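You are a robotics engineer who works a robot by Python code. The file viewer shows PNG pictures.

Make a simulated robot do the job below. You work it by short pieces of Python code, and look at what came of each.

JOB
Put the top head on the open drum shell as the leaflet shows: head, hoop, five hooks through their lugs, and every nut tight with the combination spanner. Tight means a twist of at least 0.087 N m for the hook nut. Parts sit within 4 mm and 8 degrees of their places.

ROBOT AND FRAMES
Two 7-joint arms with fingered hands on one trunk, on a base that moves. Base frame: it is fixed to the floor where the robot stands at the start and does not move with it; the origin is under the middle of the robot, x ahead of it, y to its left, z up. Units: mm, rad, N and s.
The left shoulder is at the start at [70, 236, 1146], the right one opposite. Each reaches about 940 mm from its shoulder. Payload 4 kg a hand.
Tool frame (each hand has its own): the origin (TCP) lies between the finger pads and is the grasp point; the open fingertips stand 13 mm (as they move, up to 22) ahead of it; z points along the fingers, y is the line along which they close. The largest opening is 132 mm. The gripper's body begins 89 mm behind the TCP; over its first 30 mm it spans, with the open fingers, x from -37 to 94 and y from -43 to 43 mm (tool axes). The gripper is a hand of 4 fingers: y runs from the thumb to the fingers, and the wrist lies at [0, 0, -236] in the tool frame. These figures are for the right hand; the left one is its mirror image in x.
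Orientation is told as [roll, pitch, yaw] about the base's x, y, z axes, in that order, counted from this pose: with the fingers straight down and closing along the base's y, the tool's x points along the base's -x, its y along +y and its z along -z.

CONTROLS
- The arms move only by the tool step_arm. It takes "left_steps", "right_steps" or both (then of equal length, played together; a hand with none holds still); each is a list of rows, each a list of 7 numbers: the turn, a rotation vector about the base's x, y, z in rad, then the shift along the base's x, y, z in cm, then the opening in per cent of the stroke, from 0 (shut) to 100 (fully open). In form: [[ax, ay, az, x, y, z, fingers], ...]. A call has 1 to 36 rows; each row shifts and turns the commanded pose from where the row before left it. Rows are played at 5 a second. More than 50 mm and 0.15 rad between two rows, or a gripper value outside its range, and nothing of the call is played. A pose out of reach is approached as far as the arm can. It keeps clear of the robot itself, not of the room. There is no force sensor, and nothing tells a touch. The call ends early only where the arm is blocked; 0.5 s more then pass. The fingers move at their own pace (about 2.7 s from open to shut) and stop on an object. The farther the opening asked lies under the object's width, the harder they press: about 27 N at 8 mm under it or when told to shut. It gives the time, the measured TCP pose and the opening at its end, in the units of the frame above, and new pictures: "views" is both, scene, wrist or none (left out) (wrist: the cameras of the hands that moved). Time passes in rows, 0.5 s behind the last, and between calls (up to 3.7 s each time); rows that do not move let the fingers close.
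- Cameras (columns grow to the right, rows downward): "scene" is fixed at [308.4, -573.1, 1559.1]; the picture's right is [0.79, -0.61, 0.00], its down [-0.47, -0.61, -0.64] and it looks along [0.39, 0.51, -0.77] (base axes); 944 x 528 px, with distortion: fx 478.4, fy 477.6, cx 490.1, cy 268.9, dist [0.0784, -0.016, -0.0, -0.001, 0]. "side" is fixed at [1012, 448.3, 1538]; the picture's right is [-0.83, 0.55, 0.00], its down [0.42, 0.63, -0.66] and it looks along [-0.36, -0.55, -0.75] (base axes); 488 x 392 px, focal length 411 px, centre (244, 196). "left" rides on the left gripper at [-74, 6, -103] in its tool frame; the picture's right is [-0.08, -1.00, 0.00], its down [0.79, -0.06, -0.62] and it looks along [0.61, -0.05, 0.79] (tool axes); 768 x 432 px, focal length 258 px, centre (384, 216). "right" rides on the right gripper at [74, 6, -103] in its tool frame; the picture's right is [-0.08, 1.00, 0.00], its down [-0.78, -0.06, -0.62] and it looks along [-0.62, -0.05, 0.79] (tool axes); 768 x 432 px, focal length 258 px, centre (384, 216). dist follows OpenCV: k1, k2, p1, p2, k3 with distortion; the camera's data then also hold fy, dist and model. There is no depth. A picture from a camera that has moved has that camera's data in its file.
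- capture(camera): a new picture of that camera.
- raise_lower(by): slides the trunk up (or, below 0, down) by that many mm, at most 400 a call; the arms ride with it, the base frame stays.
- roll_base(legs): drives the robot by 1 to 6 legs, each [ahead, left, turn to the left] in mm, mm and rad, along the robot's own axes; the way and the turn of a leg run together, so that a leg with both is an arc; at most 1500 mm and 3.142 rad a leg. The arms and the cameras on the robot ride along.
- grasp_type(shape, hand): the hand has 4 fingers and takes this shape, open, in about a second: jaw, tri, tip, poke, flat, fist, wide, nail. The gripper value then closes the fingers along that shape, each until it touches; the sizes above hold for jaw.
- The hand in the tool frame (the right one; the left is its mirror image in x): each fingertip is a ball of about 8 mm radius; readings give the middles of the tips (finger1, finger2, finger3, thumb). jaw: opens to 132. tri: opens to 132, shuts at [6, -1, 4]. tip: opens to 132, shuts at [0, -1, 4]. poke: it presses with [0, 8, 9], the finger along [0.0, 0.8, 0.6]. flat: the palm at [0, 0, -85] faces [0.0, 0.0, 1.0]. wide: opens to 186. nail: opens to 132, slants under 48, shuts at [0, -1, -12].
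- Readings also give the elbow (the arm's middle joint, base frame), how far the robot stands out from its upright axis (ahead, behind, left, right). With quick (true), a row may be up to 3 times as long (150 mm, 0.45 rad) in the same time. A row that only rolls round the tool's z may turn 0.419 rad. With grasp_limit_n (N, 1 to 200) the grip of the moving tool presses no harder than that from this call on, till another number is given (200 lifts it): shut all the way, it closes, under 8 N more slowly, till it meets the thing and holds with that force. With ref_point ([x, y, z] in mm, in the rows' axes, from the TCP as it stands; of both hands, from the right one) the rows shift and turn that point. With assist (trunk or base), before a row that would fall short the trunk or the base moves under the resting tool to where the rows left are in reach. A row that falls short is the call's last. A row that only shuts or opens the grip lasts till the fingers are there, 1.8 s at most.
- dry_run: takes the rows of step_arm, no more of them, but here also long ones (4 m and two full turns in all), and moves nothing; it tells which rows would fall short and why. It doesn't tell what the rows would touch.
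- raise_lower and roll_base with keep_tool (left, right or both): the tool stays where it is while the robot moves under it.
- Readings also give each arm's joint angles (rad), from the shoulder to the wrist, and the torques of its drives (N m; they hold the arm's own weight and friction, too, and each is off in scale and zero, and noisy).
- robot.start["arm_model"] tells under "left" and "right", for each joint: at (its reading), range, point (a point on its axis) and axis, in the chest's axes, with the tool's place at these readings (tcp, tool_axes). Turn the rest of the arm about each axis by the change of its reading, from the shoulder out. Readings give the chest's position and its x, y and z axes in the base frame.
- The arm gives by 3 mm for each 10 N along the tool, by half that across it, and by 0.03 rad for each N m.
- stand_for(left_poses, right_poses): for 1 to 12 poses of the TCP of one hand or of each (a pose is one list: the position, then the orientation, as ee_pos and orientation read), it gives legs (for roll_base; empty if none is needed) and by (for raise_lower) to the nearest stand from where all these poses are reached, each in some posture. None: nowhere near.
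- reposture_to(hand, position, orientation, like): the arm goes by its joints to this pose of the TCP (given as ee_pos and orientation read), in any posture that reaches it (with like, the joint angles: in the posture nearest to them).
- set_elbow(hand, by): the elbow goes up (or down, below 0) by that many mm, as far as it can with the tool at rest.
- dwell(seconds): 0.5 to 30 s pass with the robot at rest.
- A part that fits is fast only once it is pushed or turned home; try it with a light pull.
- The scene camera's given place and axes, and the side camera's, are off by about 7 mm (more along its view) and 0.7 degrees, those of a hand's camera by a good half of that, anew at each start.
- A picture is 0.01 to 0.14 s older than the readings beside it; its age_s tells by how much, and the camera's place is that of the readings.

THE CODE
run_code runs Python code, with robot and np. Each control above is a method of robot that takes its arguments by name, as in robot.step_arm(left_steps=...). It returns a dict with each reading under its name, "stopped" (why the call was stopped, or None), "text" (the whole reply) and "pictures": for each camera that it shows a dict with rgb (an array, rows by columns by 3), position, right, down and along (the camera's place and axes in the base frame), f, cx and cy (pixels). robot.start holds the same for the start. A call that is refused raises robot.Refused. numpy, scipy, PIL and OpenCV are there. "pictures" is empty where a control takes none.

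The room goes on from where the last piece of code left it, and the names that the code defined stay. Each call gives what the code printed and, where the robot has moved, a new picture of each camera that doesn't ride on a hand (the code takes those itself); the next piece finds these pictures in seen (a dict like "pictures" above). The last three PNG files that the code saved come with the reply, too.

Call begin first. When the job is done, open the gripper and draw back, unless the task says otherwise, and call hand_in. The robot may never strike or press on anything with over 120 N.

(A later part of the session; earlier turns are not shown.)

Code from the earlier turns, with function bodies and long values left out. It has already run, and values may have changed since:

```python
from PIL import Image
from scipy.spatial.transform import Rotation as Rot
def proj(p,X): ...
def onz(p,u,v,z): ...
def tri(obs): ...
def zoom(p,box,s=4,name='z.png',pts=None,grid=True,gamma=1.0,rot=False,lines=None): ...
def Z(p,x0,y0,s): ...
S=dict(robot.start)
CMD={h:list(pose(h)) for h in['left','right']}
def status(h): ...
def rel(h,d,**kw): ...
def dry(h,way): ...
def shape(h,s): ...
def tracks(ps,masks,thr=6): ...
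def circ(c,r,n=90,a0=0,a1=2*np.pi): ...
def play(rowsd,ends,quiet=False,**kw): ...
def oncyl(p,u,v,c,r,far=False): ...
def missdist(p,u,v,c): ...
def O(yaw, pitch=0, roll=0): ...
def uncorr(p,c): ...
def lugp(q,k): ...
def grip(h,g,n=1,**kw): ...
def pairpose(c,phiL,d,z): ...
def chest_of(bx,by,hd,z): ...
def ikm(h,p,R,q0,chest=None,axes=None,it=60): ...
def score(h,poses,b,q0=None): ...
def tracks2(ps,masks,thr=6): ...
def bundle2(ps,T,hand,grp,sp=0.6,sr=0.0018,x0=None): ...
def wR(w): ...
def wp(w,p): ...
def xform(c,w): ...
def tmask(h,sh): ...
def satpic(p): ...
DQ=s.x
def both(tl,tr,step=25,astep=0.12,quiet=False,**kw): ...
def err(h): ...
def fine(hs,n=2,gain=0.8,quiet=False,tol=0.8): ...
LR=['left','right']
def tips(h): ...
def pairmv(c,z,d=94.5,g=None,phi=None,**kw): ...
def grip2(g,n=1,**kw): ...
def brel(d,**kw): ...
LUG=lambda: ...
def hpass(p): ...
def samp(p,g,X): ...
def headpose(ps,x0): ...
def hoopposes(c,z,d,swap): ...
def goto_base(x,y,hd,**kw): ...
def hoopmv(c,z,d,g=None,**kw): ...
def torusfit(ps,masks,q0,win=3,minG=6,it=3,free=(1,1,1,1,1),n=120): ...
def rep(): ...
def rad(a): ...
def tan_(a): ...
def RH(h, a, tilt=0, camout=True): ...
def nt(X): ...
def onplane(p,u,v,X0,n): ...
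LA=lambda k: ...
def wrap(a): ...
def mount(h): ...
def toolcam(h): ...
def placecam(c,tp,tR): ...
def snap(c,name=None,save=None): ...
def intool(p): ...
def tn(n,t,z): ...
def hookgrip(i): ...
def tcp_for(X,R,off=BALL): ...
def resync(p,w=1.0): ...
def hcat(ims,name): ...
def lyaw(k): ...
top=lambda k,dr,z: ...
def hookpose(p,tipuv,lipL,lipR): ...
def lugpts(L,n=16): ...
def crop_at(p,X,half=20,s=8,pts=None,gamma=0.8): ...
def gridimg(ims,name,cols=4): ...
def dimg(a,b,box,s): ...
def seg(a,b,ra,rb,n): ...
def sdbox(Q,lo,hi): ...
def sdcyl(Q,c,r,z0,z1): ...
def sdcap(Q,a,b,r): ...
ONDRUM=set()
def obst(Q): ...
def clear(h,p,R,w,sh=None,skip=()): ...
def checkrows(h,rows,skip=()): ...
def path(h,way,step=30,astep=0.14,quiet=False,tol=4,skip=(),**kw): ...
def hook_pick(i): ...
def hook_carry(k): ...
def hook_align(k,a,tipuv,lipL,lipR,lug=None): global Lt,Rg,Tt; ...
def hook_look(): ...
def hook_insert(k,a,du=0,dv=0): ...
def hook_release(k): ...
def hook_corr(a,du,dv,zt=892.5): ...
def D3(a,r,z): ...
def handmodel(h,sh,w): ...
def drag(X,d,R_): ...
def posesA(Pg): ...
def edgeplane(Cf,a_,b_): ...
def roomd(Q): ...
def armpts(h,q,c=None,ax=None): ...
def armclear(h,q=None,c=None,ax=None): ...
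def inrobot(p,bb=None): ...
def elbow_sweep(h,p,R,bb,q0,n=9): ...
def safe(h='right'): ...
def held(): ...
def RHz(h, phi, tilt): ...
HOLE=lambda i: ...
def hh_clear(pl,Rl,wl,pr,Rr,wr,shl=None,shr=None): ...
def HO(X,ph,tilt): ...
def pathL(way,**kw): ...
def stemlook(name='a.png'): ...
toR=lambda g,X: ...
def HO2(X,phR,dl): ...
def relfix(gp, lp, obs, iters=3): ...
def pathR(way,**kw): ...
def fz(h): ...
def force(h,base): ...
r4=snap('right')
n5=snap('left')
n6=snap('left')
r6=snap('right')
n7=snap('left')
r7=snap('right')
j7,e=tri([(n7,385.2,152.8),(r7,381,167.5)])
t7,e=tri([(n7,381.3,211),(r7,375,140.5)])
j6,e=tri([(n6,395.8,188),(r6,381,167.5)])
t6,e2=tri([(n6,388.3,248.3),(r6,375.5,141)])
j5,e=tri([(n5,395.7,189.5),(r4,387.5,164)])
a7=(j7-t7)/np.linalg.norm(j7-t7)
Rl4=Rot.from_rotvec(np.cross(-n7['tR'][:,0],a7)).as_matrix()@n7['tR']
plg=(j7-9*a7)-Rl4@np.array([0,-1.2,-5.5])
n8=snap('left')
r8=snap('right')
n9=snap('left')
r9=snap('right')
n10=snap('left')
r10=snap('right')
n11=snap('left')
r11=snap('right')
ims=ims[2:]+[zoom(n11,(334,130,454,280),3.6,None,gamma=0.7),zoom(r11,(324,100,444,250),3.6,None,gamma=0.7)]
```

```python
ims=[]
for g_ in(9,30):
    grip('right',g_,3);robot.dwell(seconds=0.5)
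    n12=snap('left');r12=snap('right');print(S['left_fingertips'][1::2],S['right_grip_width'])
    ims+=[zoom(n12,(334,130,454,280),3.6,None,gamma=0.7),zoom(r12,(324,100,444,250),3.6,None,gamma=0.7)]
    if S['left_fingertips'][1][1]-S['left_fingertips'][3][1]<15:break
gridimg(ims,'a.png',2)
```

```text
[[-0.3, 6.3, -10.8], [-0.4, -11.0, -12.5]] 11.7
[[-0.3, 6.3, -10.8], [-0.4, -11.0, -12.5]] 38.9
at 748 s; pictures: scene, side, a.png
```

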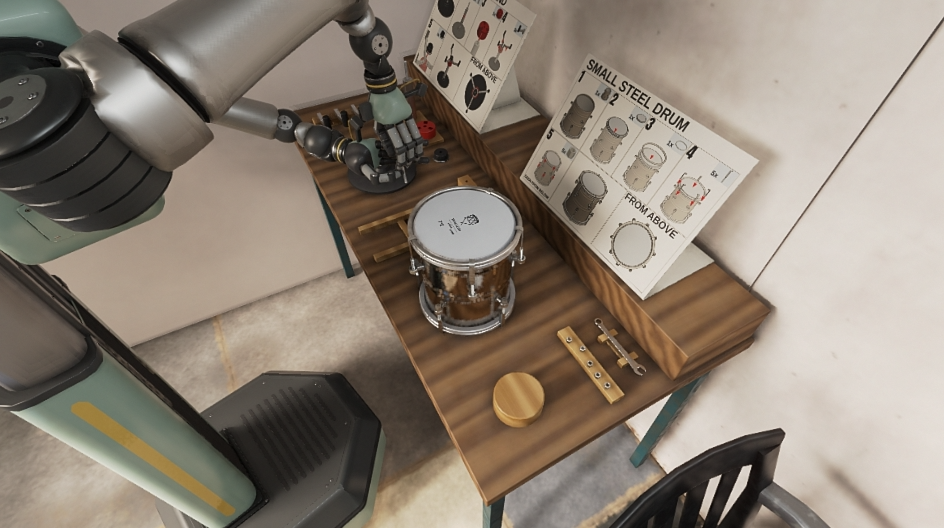

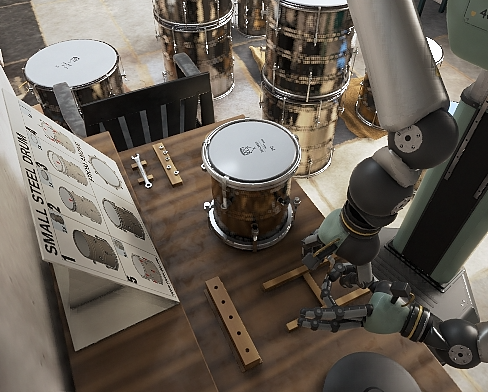

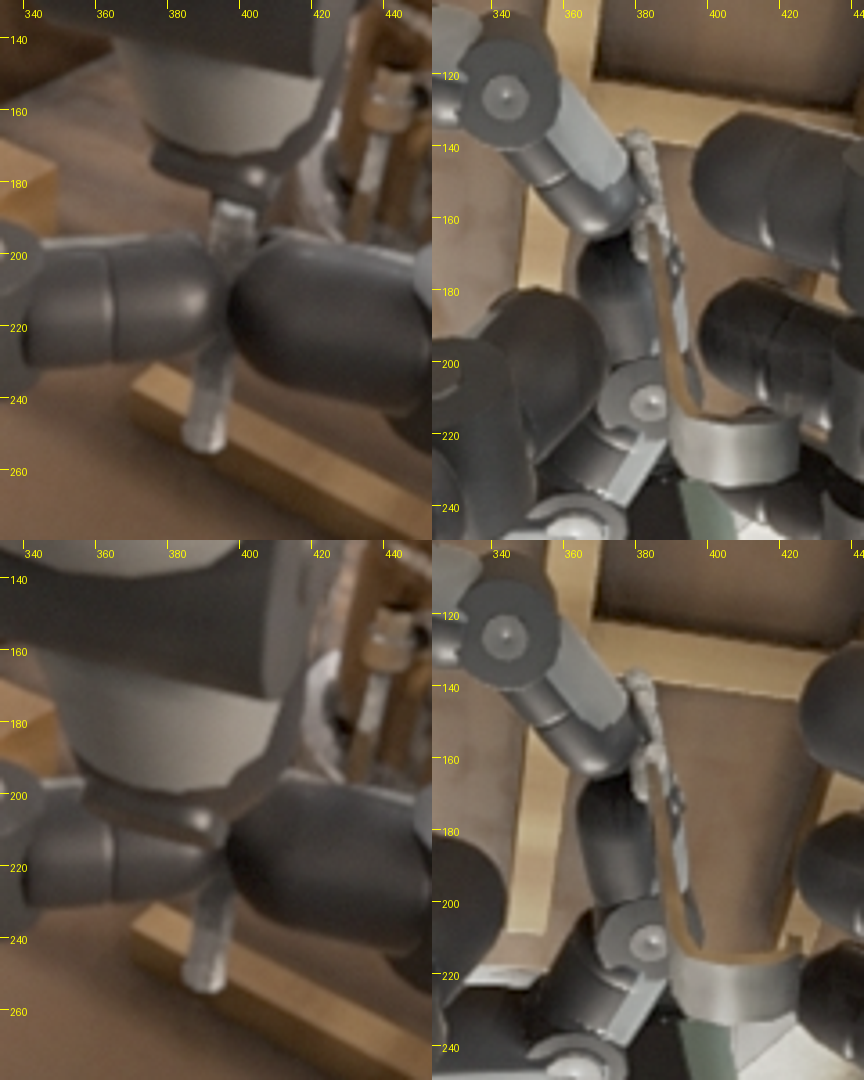

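```python
Q12=Z(r12,324,100,3.6)
tq=Q12(640-432,679-540);jq=Q12(652-432,768-540)
grip('right',38,2);rel('right',-55*CMD['right'][1][:,2],step=10,quiet=True)
n13=snap('left');r13=snap('right')
tipH,e=tri([(n13,390,253.8),tq]);junH,e2=tri([(n13,398.3,187.8),jq]);print(toR(n13,tipH),toR(n13,junH),e,e2)
hcat([zoom(n13,(354,30,474,280),3.6,None,gamma=0.7),zoom(r13,(344,100,444,200),8,None,gamma=0.7)],'a.png')
```

```text
[34.657 -2.64  -4.255] [-8.37  -1.431 -5.813] [array([ 1.8, -0.7]), array([-0.9, -1.2])] [array([-0.,  0.]), array([0., 0.])]
at 751 s; pictures: scene, side, a.png
```

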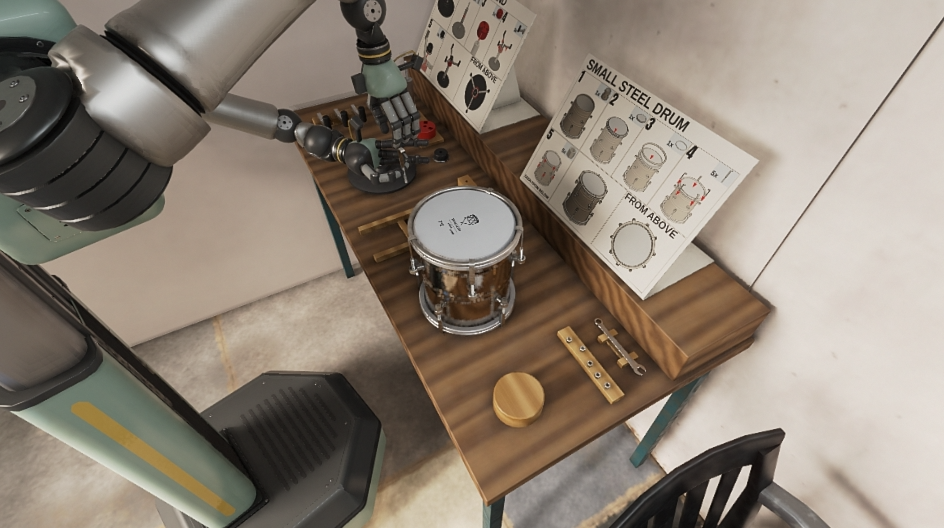

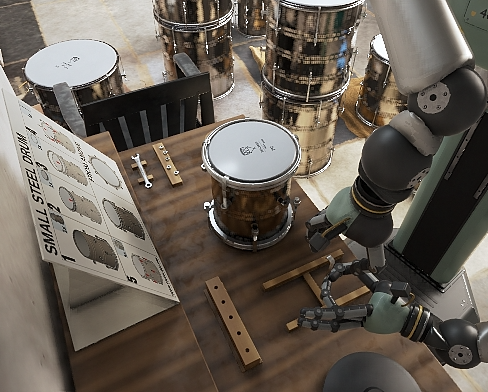

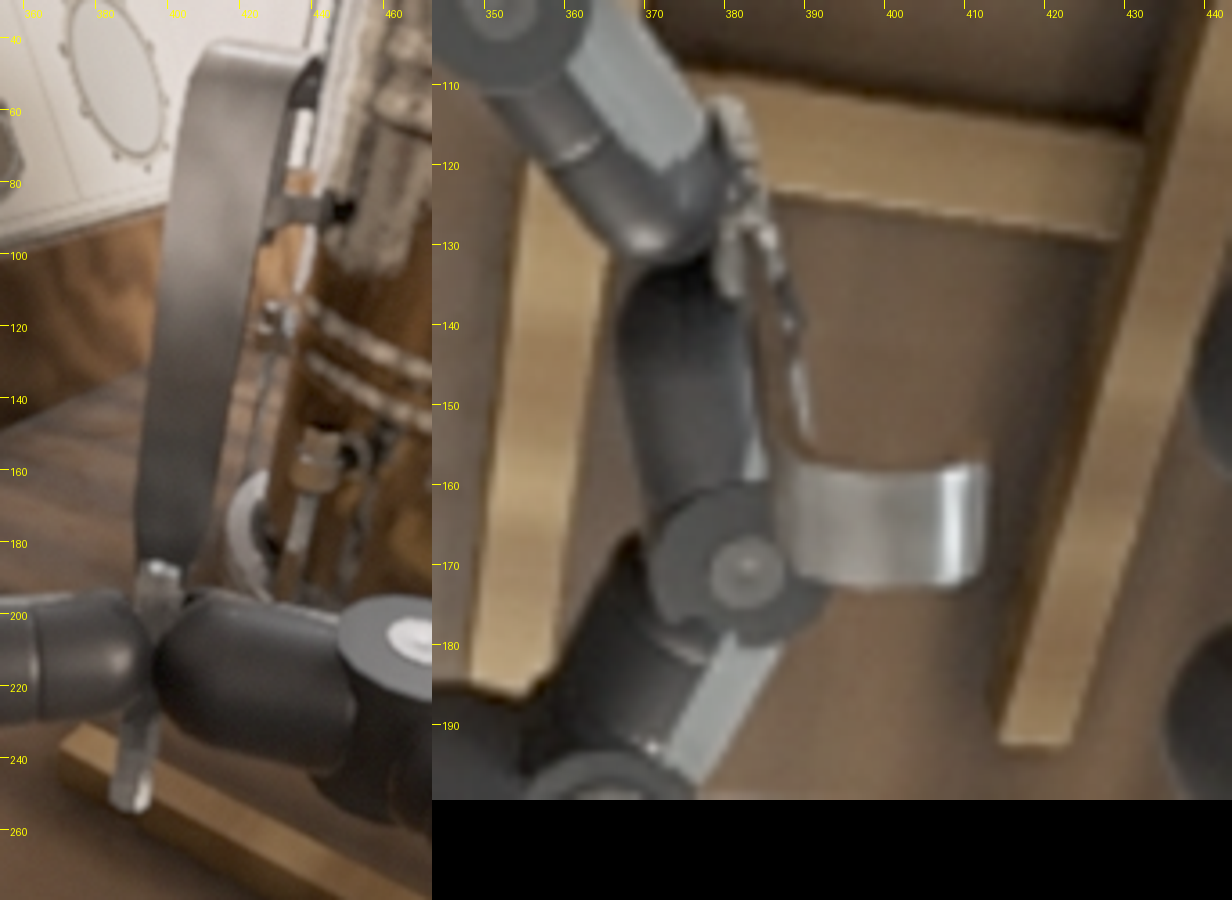

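```python
stH,e=tri([(n13,419,56),(r13,388.3,162.3)]);print(toR(n13,stH),e)
tipH,e=tri([(n13,390,253.8),(r13,380.3,113.2)]);print(toR(n13,tipH),e)
junH,e=tri([(n13,398.3,187.8),(r13,382.7,131.5)]);print(toR(n13,junH),e)
zt=stH[2]+5;dirs=[]
for a_,b_ in[((393,157.7),(406,158.2)),((393,172.5),(406,173.1))]:
    d_=onz(r13,*b_,zt)-onz(r13,*a_,zt);dirs.append(d_/np.linalg.norm(d_))
cd=np.mean(dirs,0);print('claw az',np.degrees(np.arctan2(cd[1],cd[0])),'left pointing',np.degrees(np.arctan2(*n13['tR'][[1,0],2])))
up=stH-tipH;up/=np.linalg.norm(up);cd=cd-up*(cd@up);cd/=np.linalg.norm(cd)
HF=n13['tR'].T@np.c_[cd,np.cross(up,cd),up]   # hook axes in left tool: claw dir, side, up
TIP=toR(n13,tipH);print(HF,np.degrees(up[:2]))
inw=-rad(LA(4));Hw=np.c_[inw,np.cross([0,0,1],inw),[0,0,1]]
RL4=Hw@HF.T;L4=lugp(DQ,4);print(L4,np.degrees(np.arctan2(*RL4[[1,0],2])))
at4=lambda dr,z:np.r_[(L4+dr*rad(LA(4)))[:2],z]-RL4@TIP
print(clear('left',at4(0,871),RL4,0),clear('left',at4(0,871),RL4,14),clear('left',at4(0,893),RL4,0))
pathR([(np.array([690,215,1060.]),O(np.radians(187)),38),(np.array([700,60,1110.]),O(np.radians(170)),100)],step=30,quiet=True)
pathL([(at4(60,900),RL4,0),(at4(10,895),RL4,0)],step=12,astep=0.05);robot.dwell(seconds=0.5)
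n14=snap('left');r14=snap('right')
zoom(n14,(334,20,484,300),3.6,'a.png',gamma=0.7,pts=[*circ(np.r_[L4[:2],890.1],8.2,16),n14['tp']+n14['tR']@TIP]);Image.fromarray(r14['rgb']).save('b.png')
```

```text
[-58.403  -2.323  -8.596] [array([ 0.1, -0. ]), array([-0., -0.])]
[36.148 -2.076 -3.323] [array([ 0.5, -0.1]), array([-0.2, -0.3])]
[-8.714 -1.667 -6.168] [array([ 0.6, -0.2]), array([-0.2, -0.3])]
claw az -93.03836128543708 left pointing -63.41104404547149
[[-0.047 -0.03  -0.998]
 [-0.495  0.869 -0.003]
 [ 0.867  0.494 -0.056]] [-1.018  3.451]
[643.14   42.855 890.1  ] -53.52936388177725
(8.2, 'thumbtip', 'lug4') (7.9, 'thumbtip', 'shell') (7.8, 'thumbdist', 'flange')
hand-hand (43.7, 'cam', 'thumbdist')
hand-hand (121.4, 'cam', 'thumbtip')
clr (13.1, 'thumbdist', 'flange', 16)
left p=[647.5  49.4 931.8] o=[ 0.074 -1.515 -1.003] w=0.2 err=[ 0.6 -0.4  0.9] aerr=[ 0.004 -0.005  0.005] q=[ 0.29  0.44 -1.07  1.8  -0.   -0.04  2.03]
at 758 s; pictures: scene, side, a.png, b.png
```

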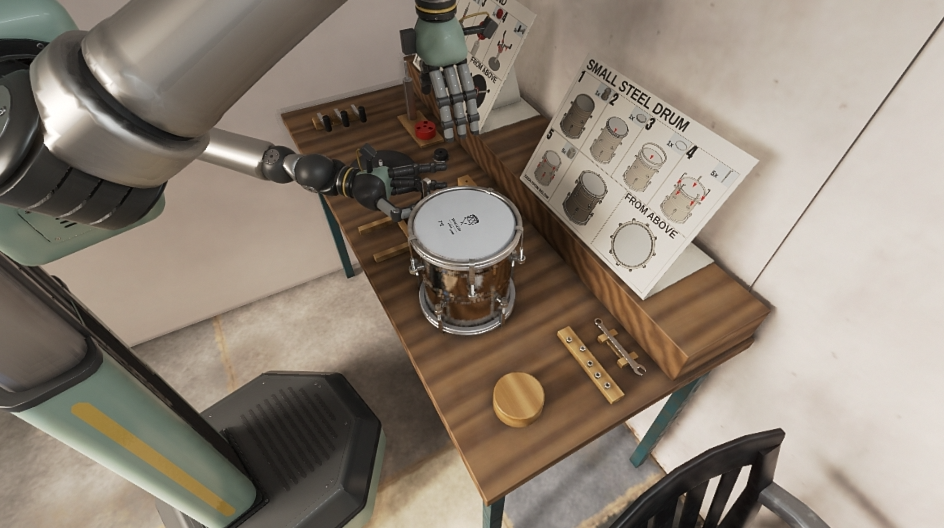

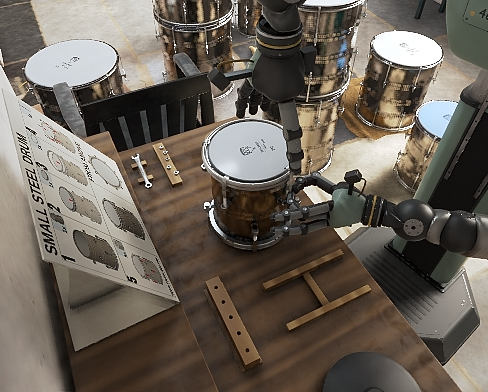

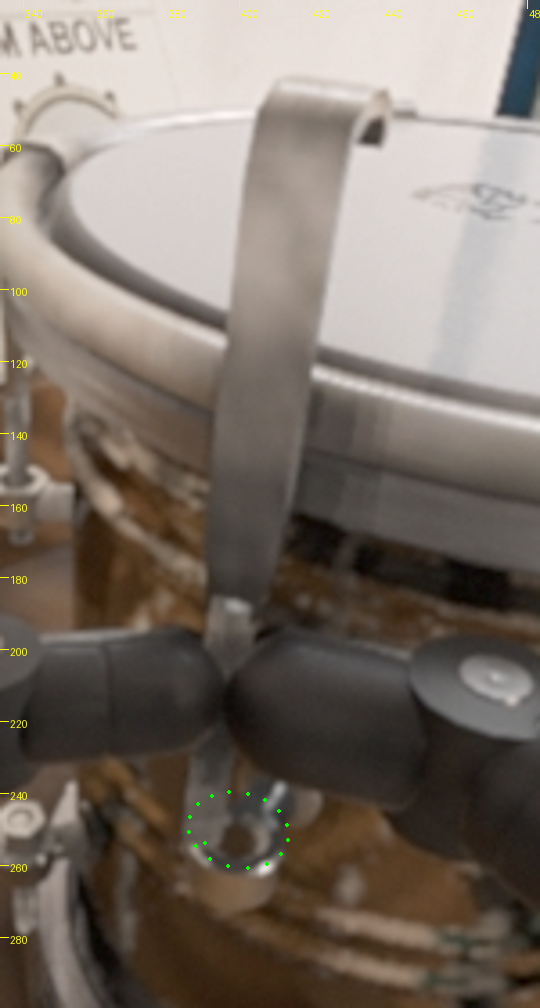

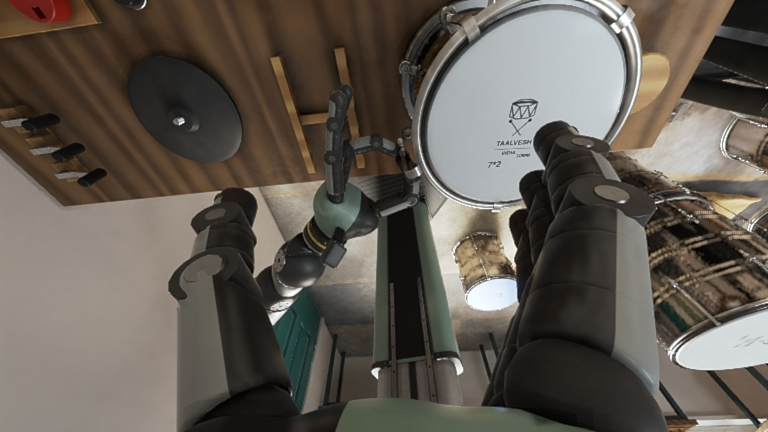

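```python
resync(n14,0.6)
pathL([(at4(0,893),RL4,0)],step=5,quiet=True);robot.dwell(seconds=0.5)
n15=snap('left');r15=snap('right');tw=n15['tp']+n15['tR']@TIP;print(tw-L4)
hcat([zoom(n15,(364,220,424,280),12,None,gamma=0.7,pts=[*circ(np.r_[L4[:2],890.1],8.2,16),L4,tw]),crop_at(r15,L4+[0,0,40],36,10)],'a.png')
```

```text
hand-hand (119.5, 'cam', 'thumbtip')
[0.177 0.292 2.081]
at 760 s; pictures: scene, side, a.png
```

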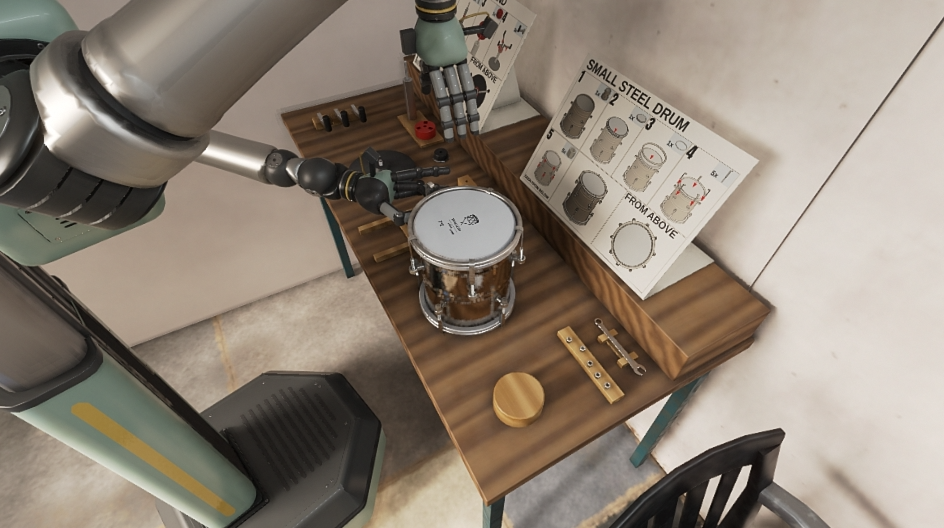

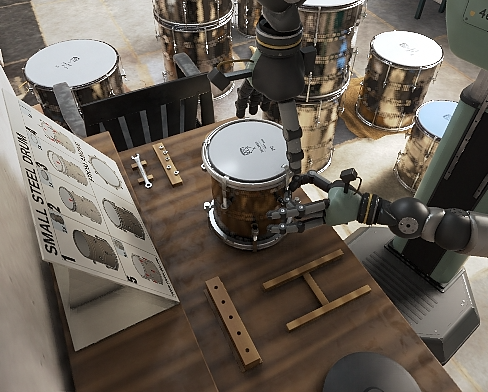

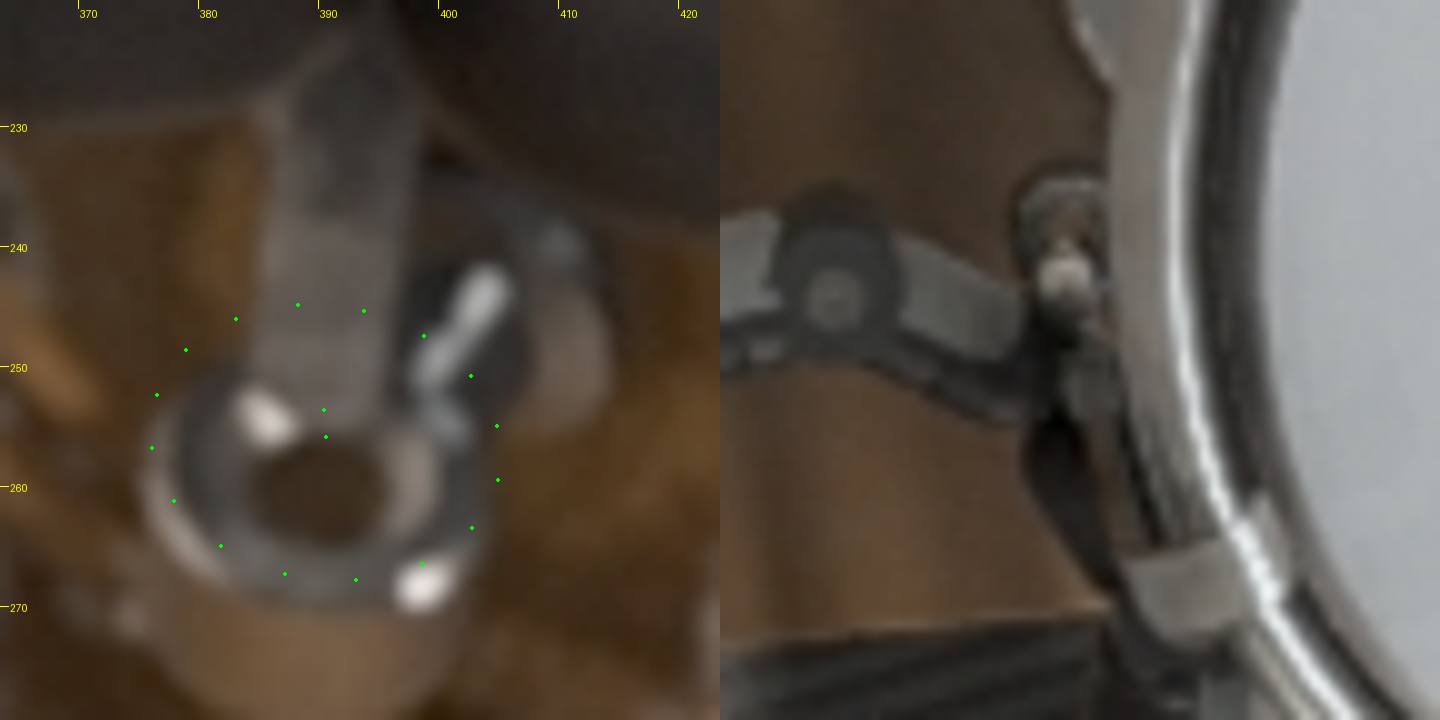

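```python
u,v=proj(r15,L4+[0,0,40])[0];Q=Z(r15,int(u-36),int(v-36),10)
rt=lambda X,k=4:np.round([(X-lugp(DQ,k))@rad(LA(k)),(X-lugp(DQ,k))@tan_(LA(k)),X[2]],1)
print('cam',rt(r15['position']))
print('lug by right',rt(onz(*Q(1068-720,228),890.1)),'lug by left',rt(onz(n15,389.8,258.6,890.1)))
jw=n15['tp']+n15['tR']@toR(n13,junH);sw=n15['tp']+n15['tR']@toR(n13,stH)
print('jun model',rt(jw),'by right',rt(onz(*Q(1066-720,280),jw[2])),'strap top model',rt(sw),'by right',rt(onz(*Q(1128-720,598),sw[2])))
Lx,e=tri([Q(1068-720,228),(n15,389.8,258.6)]);print(rt(Lx),e,rt(tw))
```

```text
cam [ -15.8 -125.4 1212.6]
lug by right [ -0.9  -1.2 890.1] lug by left [  1.9   0.5 890.1]
jun model [  0.9  -0.6 937.1] by right [ -1.1 -13.8 937.1] strap top model [  0.5  -0.4 986.9] by right [  0.2  -1.  986.9]
[ -0.6  -0.2 887.1] [array([-0.2, -0.1]), array([ 0.5, -0.1])] [  0.3  -0.2 892.2]
at 760 s; pictures: none, as the robot has not moved
```

```python
ims=[];base=fz('left')[1]
for dz in(-3,-2,-2,-2):
    rel('left',np.array([0,0,dz])-0.3*rad(LA(4))*(dz==-3),quiet=True,skip=[('tip','lug4')]);n16=snap('left');print(rt(n16['tp']+n16['tR']@TIP),S['left_fingertips'][1::2],force('left',base))
    ims.append(zoom(n16,(364,175,424,280),6,None,gamma=0.7))
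hcat(ims,'a.png')
```

```text
[ -1.2  -0.8 890.2] [[-0.3, 6.3, -10.8], [-0.4, -11.0, -12.5]] [-1.7  2.3  0.2]
[ -0.3  -0.1 887.7] [[-0.3, 6.3, -10.8], [-0.4, -11.0, -12.5]] [-1.6  2.3  0.9]
[ -0.4  -0.5 886.2] [[-0.3, 6.3, -10.8], [-0.4, -11.0, -12.5]] [-2.7  3.4  0.6]
[  0.7  -0.4 884.3] [[-0.3, 6.3, -10.8], [-0.4, -11.0, -12.5]] [-1.7  2.6  1.2]
at 762 s; pictures: scene, side, a.png
```

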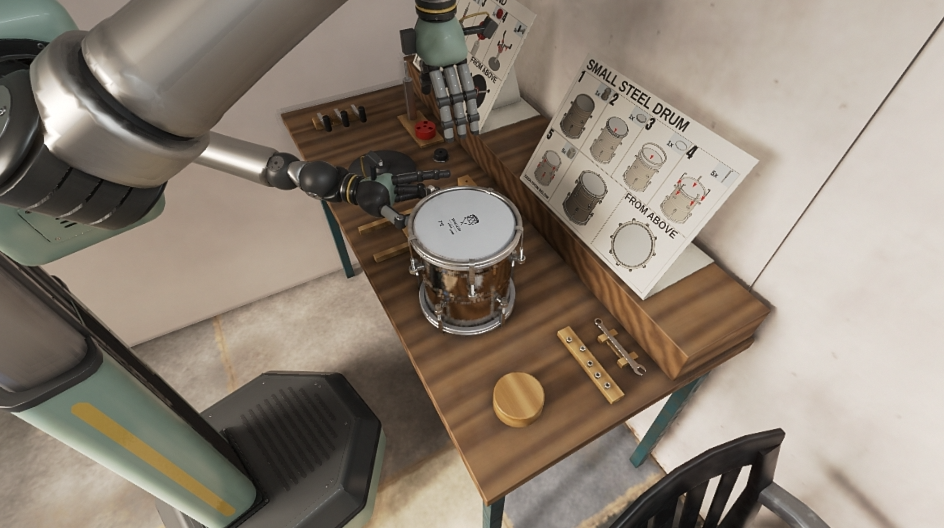

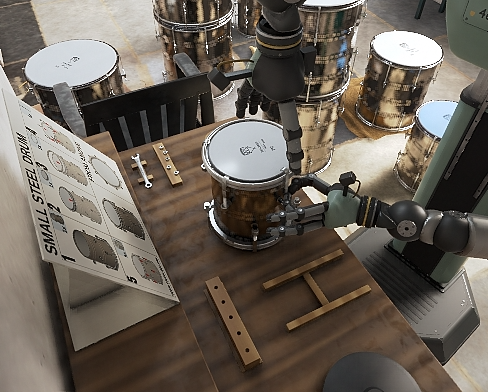

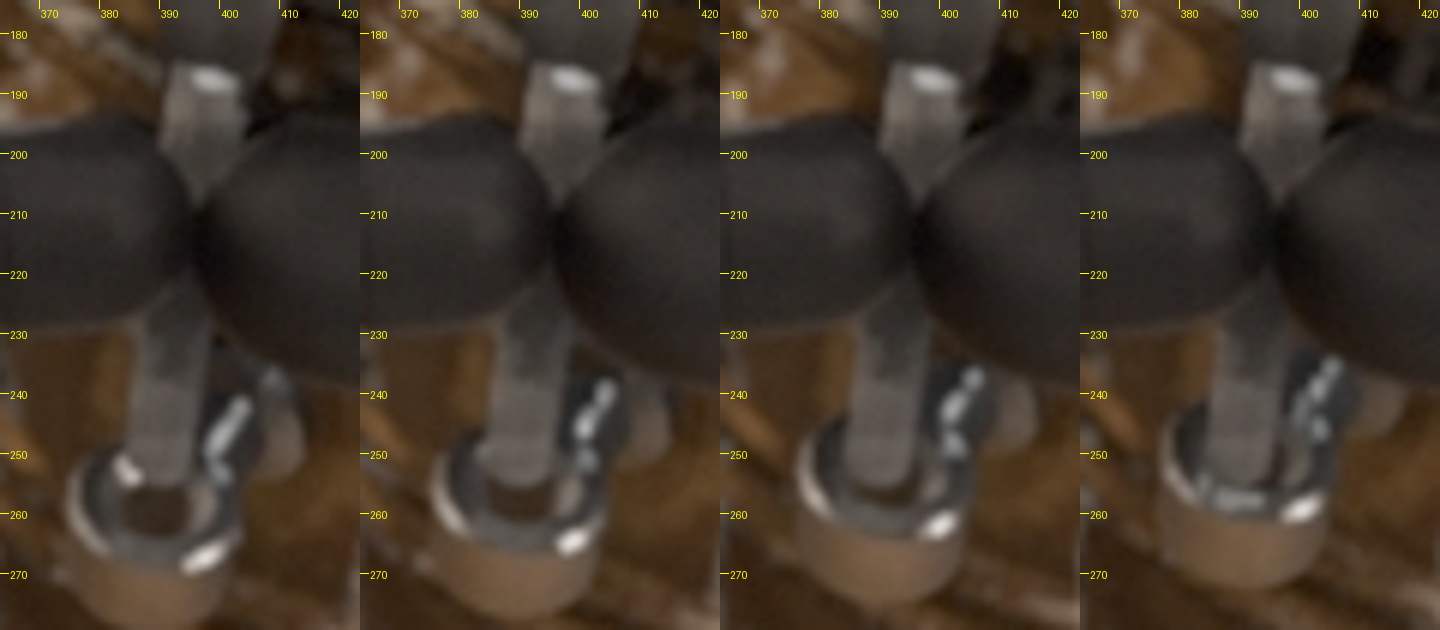

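```python
ims=[]
for dz in(-4,-4):
    rel('left',np.array([0,0,dz]),step=2,quiet=True,skip=[('tip','lug4')]);n16=snap('left');print(rt(n16['tp']+n16['tR']@TIP),S['left_fingertips'][1::2],force('left',base))
    ims.append(zoom(n16,(364,20,464,280),3,None,gamma=0.7))
r16=snap('right');ims.append(crop_at(r16,L4+[0,0,70],32,12))
hcat(ims,'a.png')
```

```text
[  0.6  -0.3 880. ] [[-0.3, 6.3, -10.8], [-0.4, -11.0, -12.5]] [-4.   4.8  1.7]
[ -1.   -0.7 875.8] [[-0.3, 6.3, -10.8], [-0.4, -11.0, -12.5]] [ 0.5 -0.4 -0.2]
at 763 s; pictures: scene, side, a.png
```

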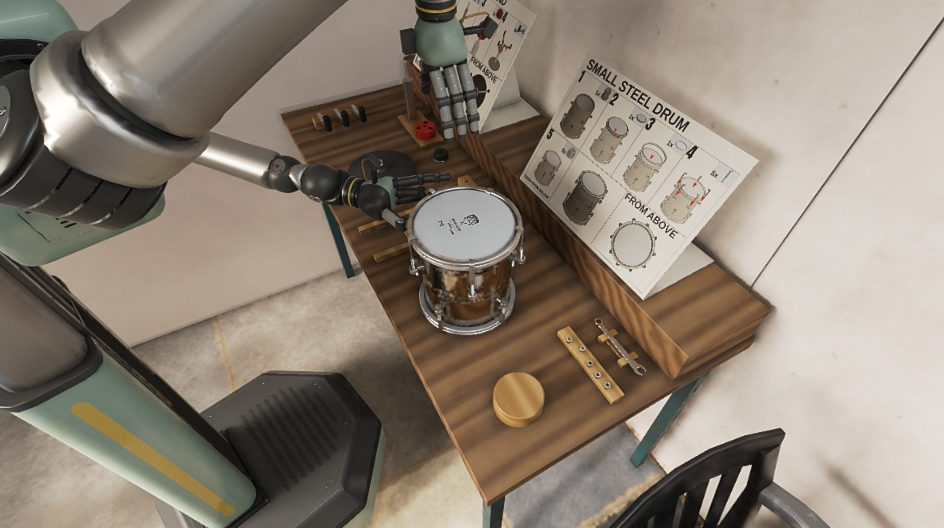

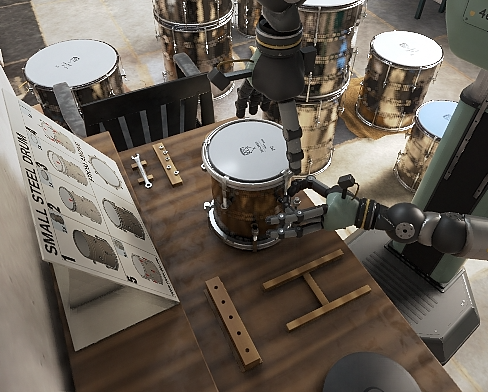

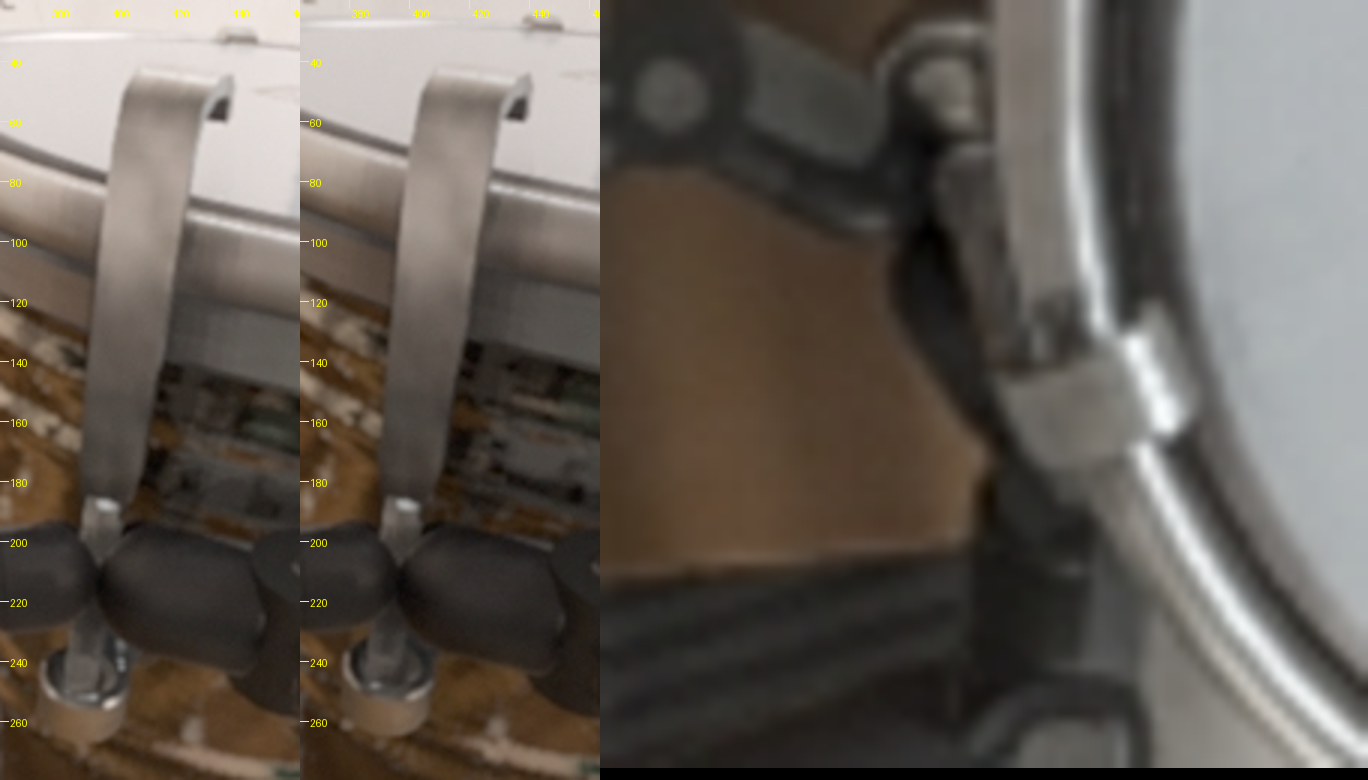

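```python
ims=[]
for dz in(-3,-2.5,-2):
    rel('left',np.array([0,0,dz]),step=2,quiet=True,skip=[('tip','lug4')]);n16=snap('left');print(rt(n16['tp']+n16['tR']@TIP),S['left_fingertips'][1::2],force('left',base))
    ims.append(zoom(n16,(364,20,464,280),3,None,gamma=0.7))
r16=snap('right');ims.append(crop_at(r16,L4+[0,0,70],26,12))
hcat(ims,'a.png')
```

```text
[ -1.1  -0.4 873.7] [[-0.3, 6.3, -10.8], [-0.4, -11.0, -12.5]] [-1.9  2.4  0.5]
[ -0.4  -0.2 870.8] [[-0.3, 6.3, -10.8], [-0.4, -11.0, -12.5]] [-3.9  4.3  1.2]
[  0.3  -0.3 868.8] [[-0.3, 6.3, -10.8], [-0.4, -11.0, -12.5]] [-2.3  3.3  1. ]
at 765 s; pictures: scene, side, a.png
```

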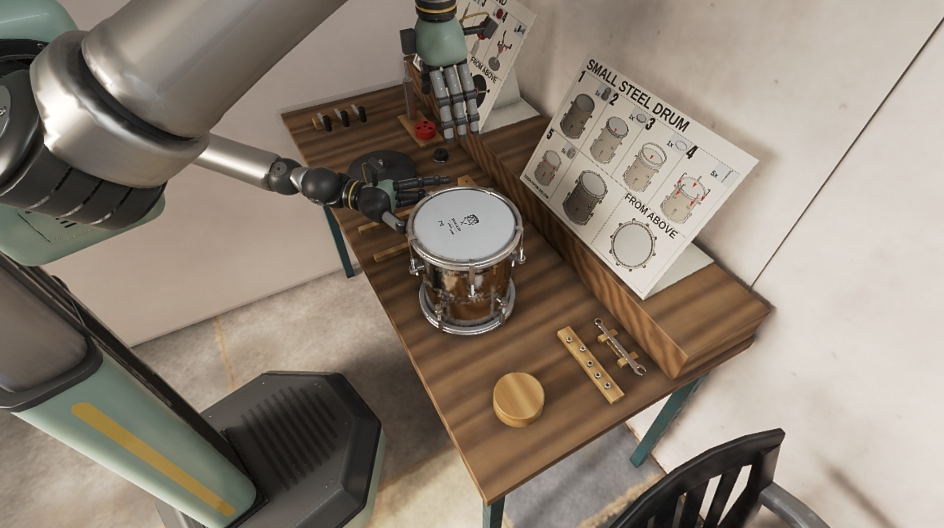

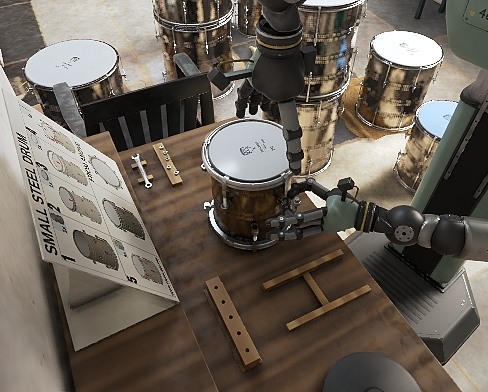

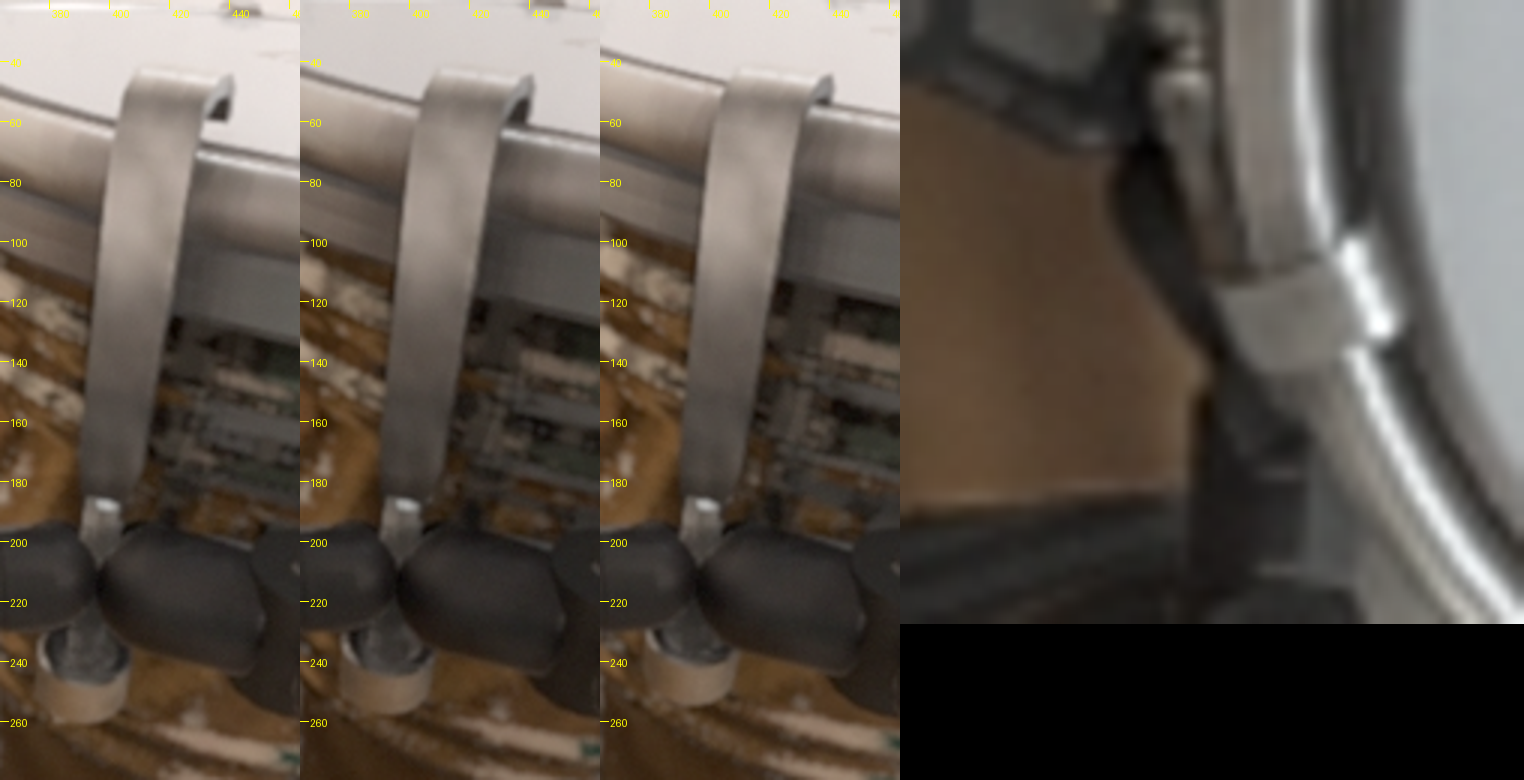

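```python
rel('left',[0,0,-1.2],quiet=True,skip=[('tip','lug4')])
grip('left',10,3);n17=snap('left')
rel('left',-12*CMD['left'][1][:,2],step=6,quiet=True,skip=[('tip','lug4')]);ONDRUM.add(4)
rel('left',-30*CMD['left'][1][:,2],step=10,quiet=True,g=22,tol=2)
n18=snap('left');r18=snap('right')
hcat([zoom(n17,(354,20,464,280),3,None,gamma=0.7),zoom(n18,(334,0,464,260),3,None,gamma=0.7),crop_at(r18,L4+[0,0,60],30,12)],'a.png')
```

```text
at 769 s; pictures: scene, side, a.png
```

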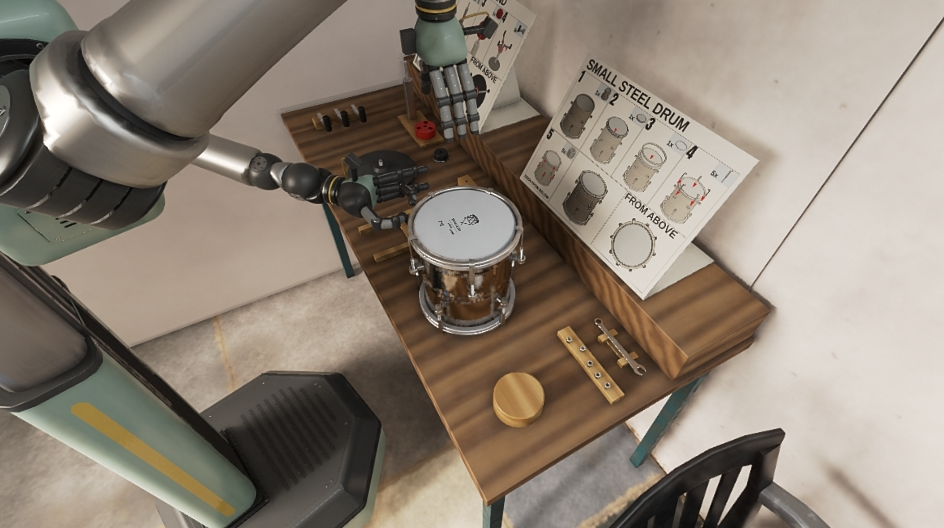

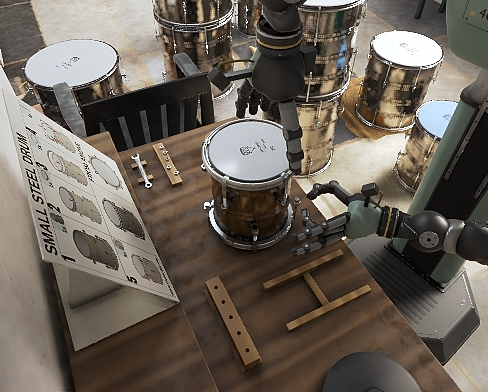

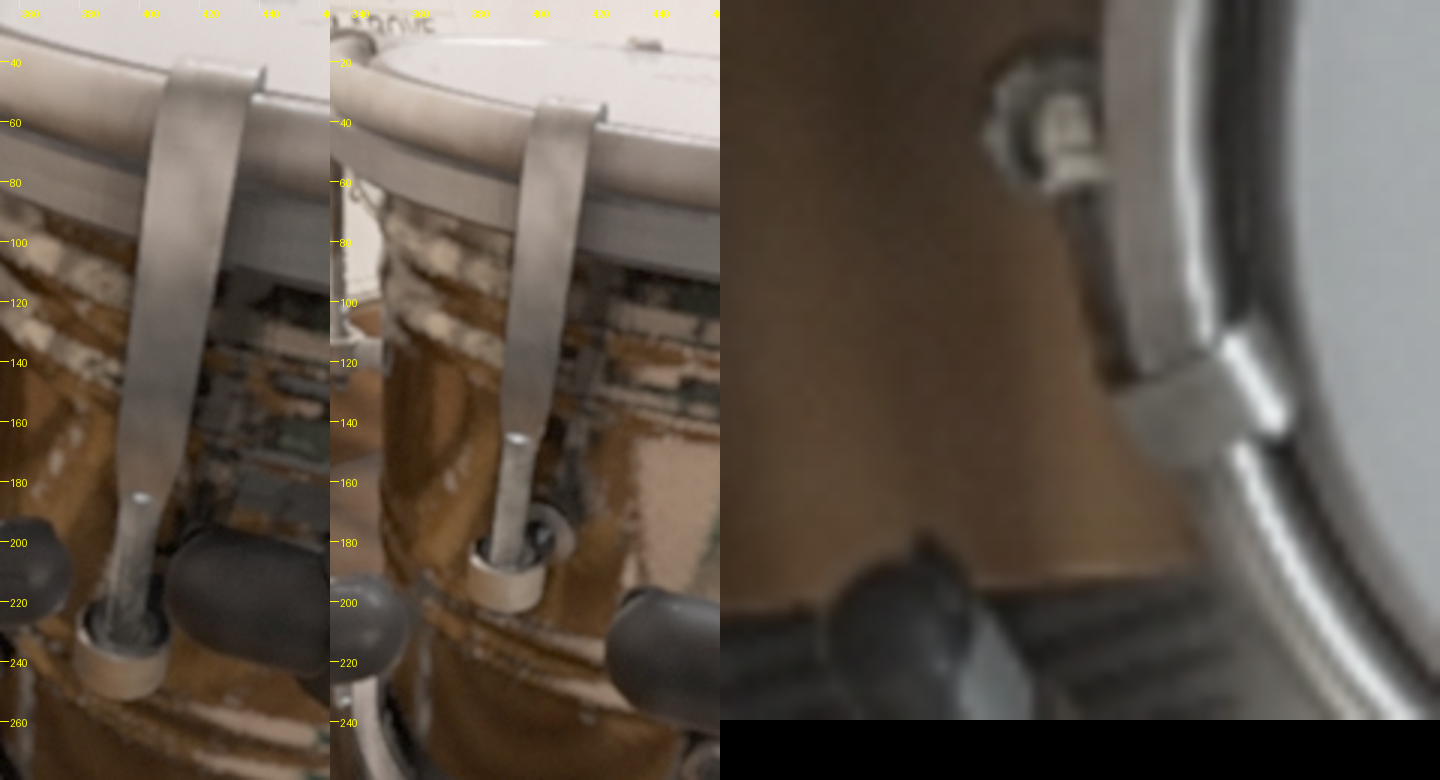

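```python
Rv=RH('left',LA(4)+0.5,1.57,camout=False)
pv=np.r_[(L4+75*rad(LA(4)+0.5))[:2],835]
Rv=RH('left',LA(4)+0.5,1.50,camout=False)
print(clear('left',pv,Rv,40))
pathL([(pv+[0,0,60],Rv,45),(pv+[0,0,5],Rv,45)],step=15);robot.dwell(seconds=0.5)
v1=snap('left');u,v=proj(v1,L4)[0]
zoom(v1,(u-100,v-50,u+100,v+140),5,'a.png',gamma=0.7,pts=[L4,L4-[0,0,9.9],L4-[0,0,19]]);print(int(u-100),int(v-50),v1['position'])
```

```text
(29.1, 'box', 'table')
hand-hand (165.3, 'sparetip', 'thumbtip')
left p=[600.2 103.8 839.1] o=[-0.049 -1.495 -0.903] w=58.9 err=[ 0.5 -0.2 -0.9] aerr=[0.002 0.006 0.   ] q=[ 0.18  0.55 -1.1   1.68  0.05  0.21  1.99]
299 -9 [552.34  188.244 915.298]
at 771 s; pictures: scene, side, a.png
```

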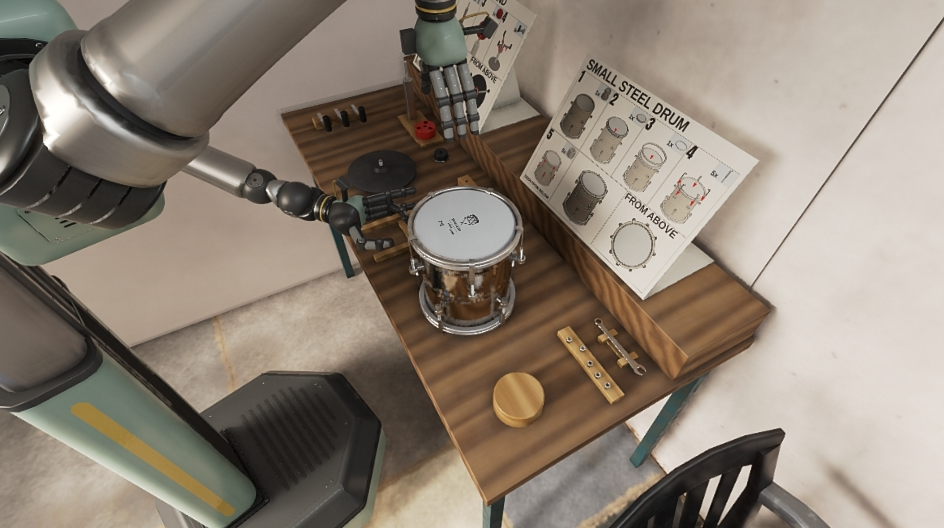

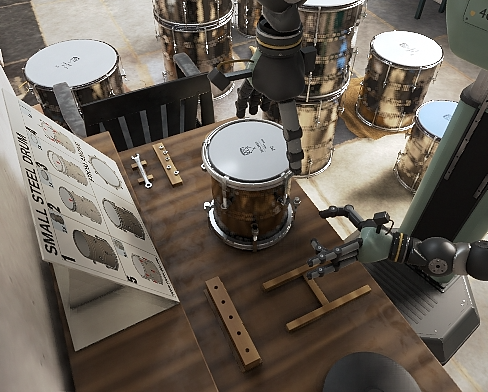

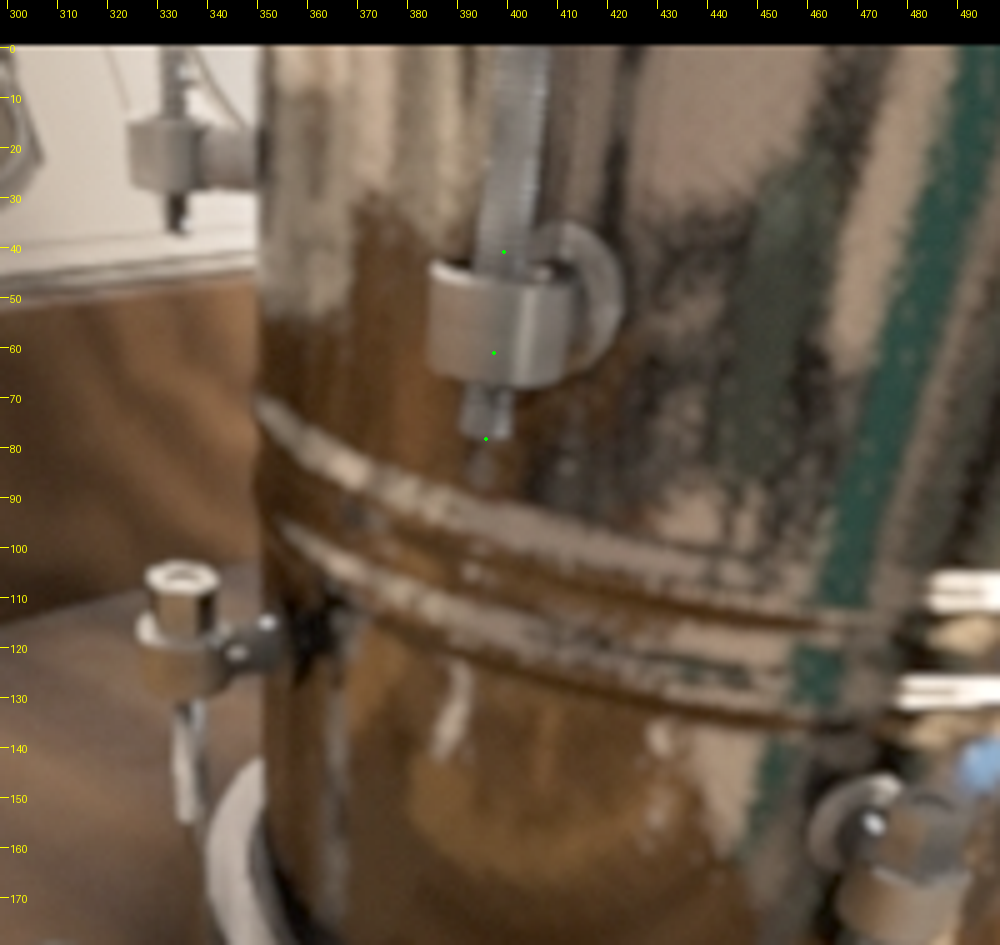

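```python
way=[(np.array([570,200,900.]),Rv,45),(np.array([540,280,960.]),RHz('left',np.radians(270),0.9),45),(np.array([500,330,1040.]),RHz('left',np.radians(220),0.3),45),(np.array([480,330,1080.]),O(np.pi),45)]
tx=dry('left',way);print(tx[:100]);pathL(way,step=35)
pathR([(np.array([650,-60,1120.]),O(np.radians(90)),100),(np.array([600,-120,1100.]),O(0.2),100)],step=35)
shape('right','tip')
goto_base(150,-120,0.0)
for h in LR:print(status(h),S[h+'_elbow'])
```

```text
every row is in reach
left fingertips at the last pose, as now bent (base frame): [[457.0, 227.0, 10
hand-hand (160.3, 'sparetip', 'thumbtip')
left p=[ 480.7  329.9 1081.6] o=[ 0.001  0.004 -3.142] w=58.9 err=[ 0.7 -0.1  1.6] aerr=[-0.001 -0.004 -0.   ] q=[ 2.25  0.66 -1.91  2.44 -1.22  0.41  1.66]
hand-hand (222.3, 'sparetip', 'thumbdist')
right p=[ 600.2 -120.2 1101.1] o=[ 0.005 -0.002  0.206] w=131.2 err=[ 0.2 -0.2  1.1] aerr=[ 0.005 -0.001  0.006] q=[ 2.48  0.99 -2.28  2.17 -1.39  0.43  0.95]
base None [152.3, -116.9, -0.0] [[507.5, 27.5, 1081.3], [580.0, -429.3, 1101.7]]
left p=[ 507.5   27.5 1081.3] o=[-0.001  0.002  3.038] w=58.9 err=[0. 0. 0.] aerr=[0. 0. 0.] q=[ 2.25  0.65 -1.91  2.44 -1.23  0.41  1.66] [458.4, 303.6, 1467.3]
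right p=[ 580.  -429.3 1101.7] o=[ 0.003 -0.002  0.104] w=131.1 err=[0. 0. 0.] aerr=[0. 0. 0.] q=[ 2.48  0.99 -2.28  2.17 -1.39  0.43  0.95] [365.4, -632.4, 1440.9]
at 786 s; pictures: scene, side
```

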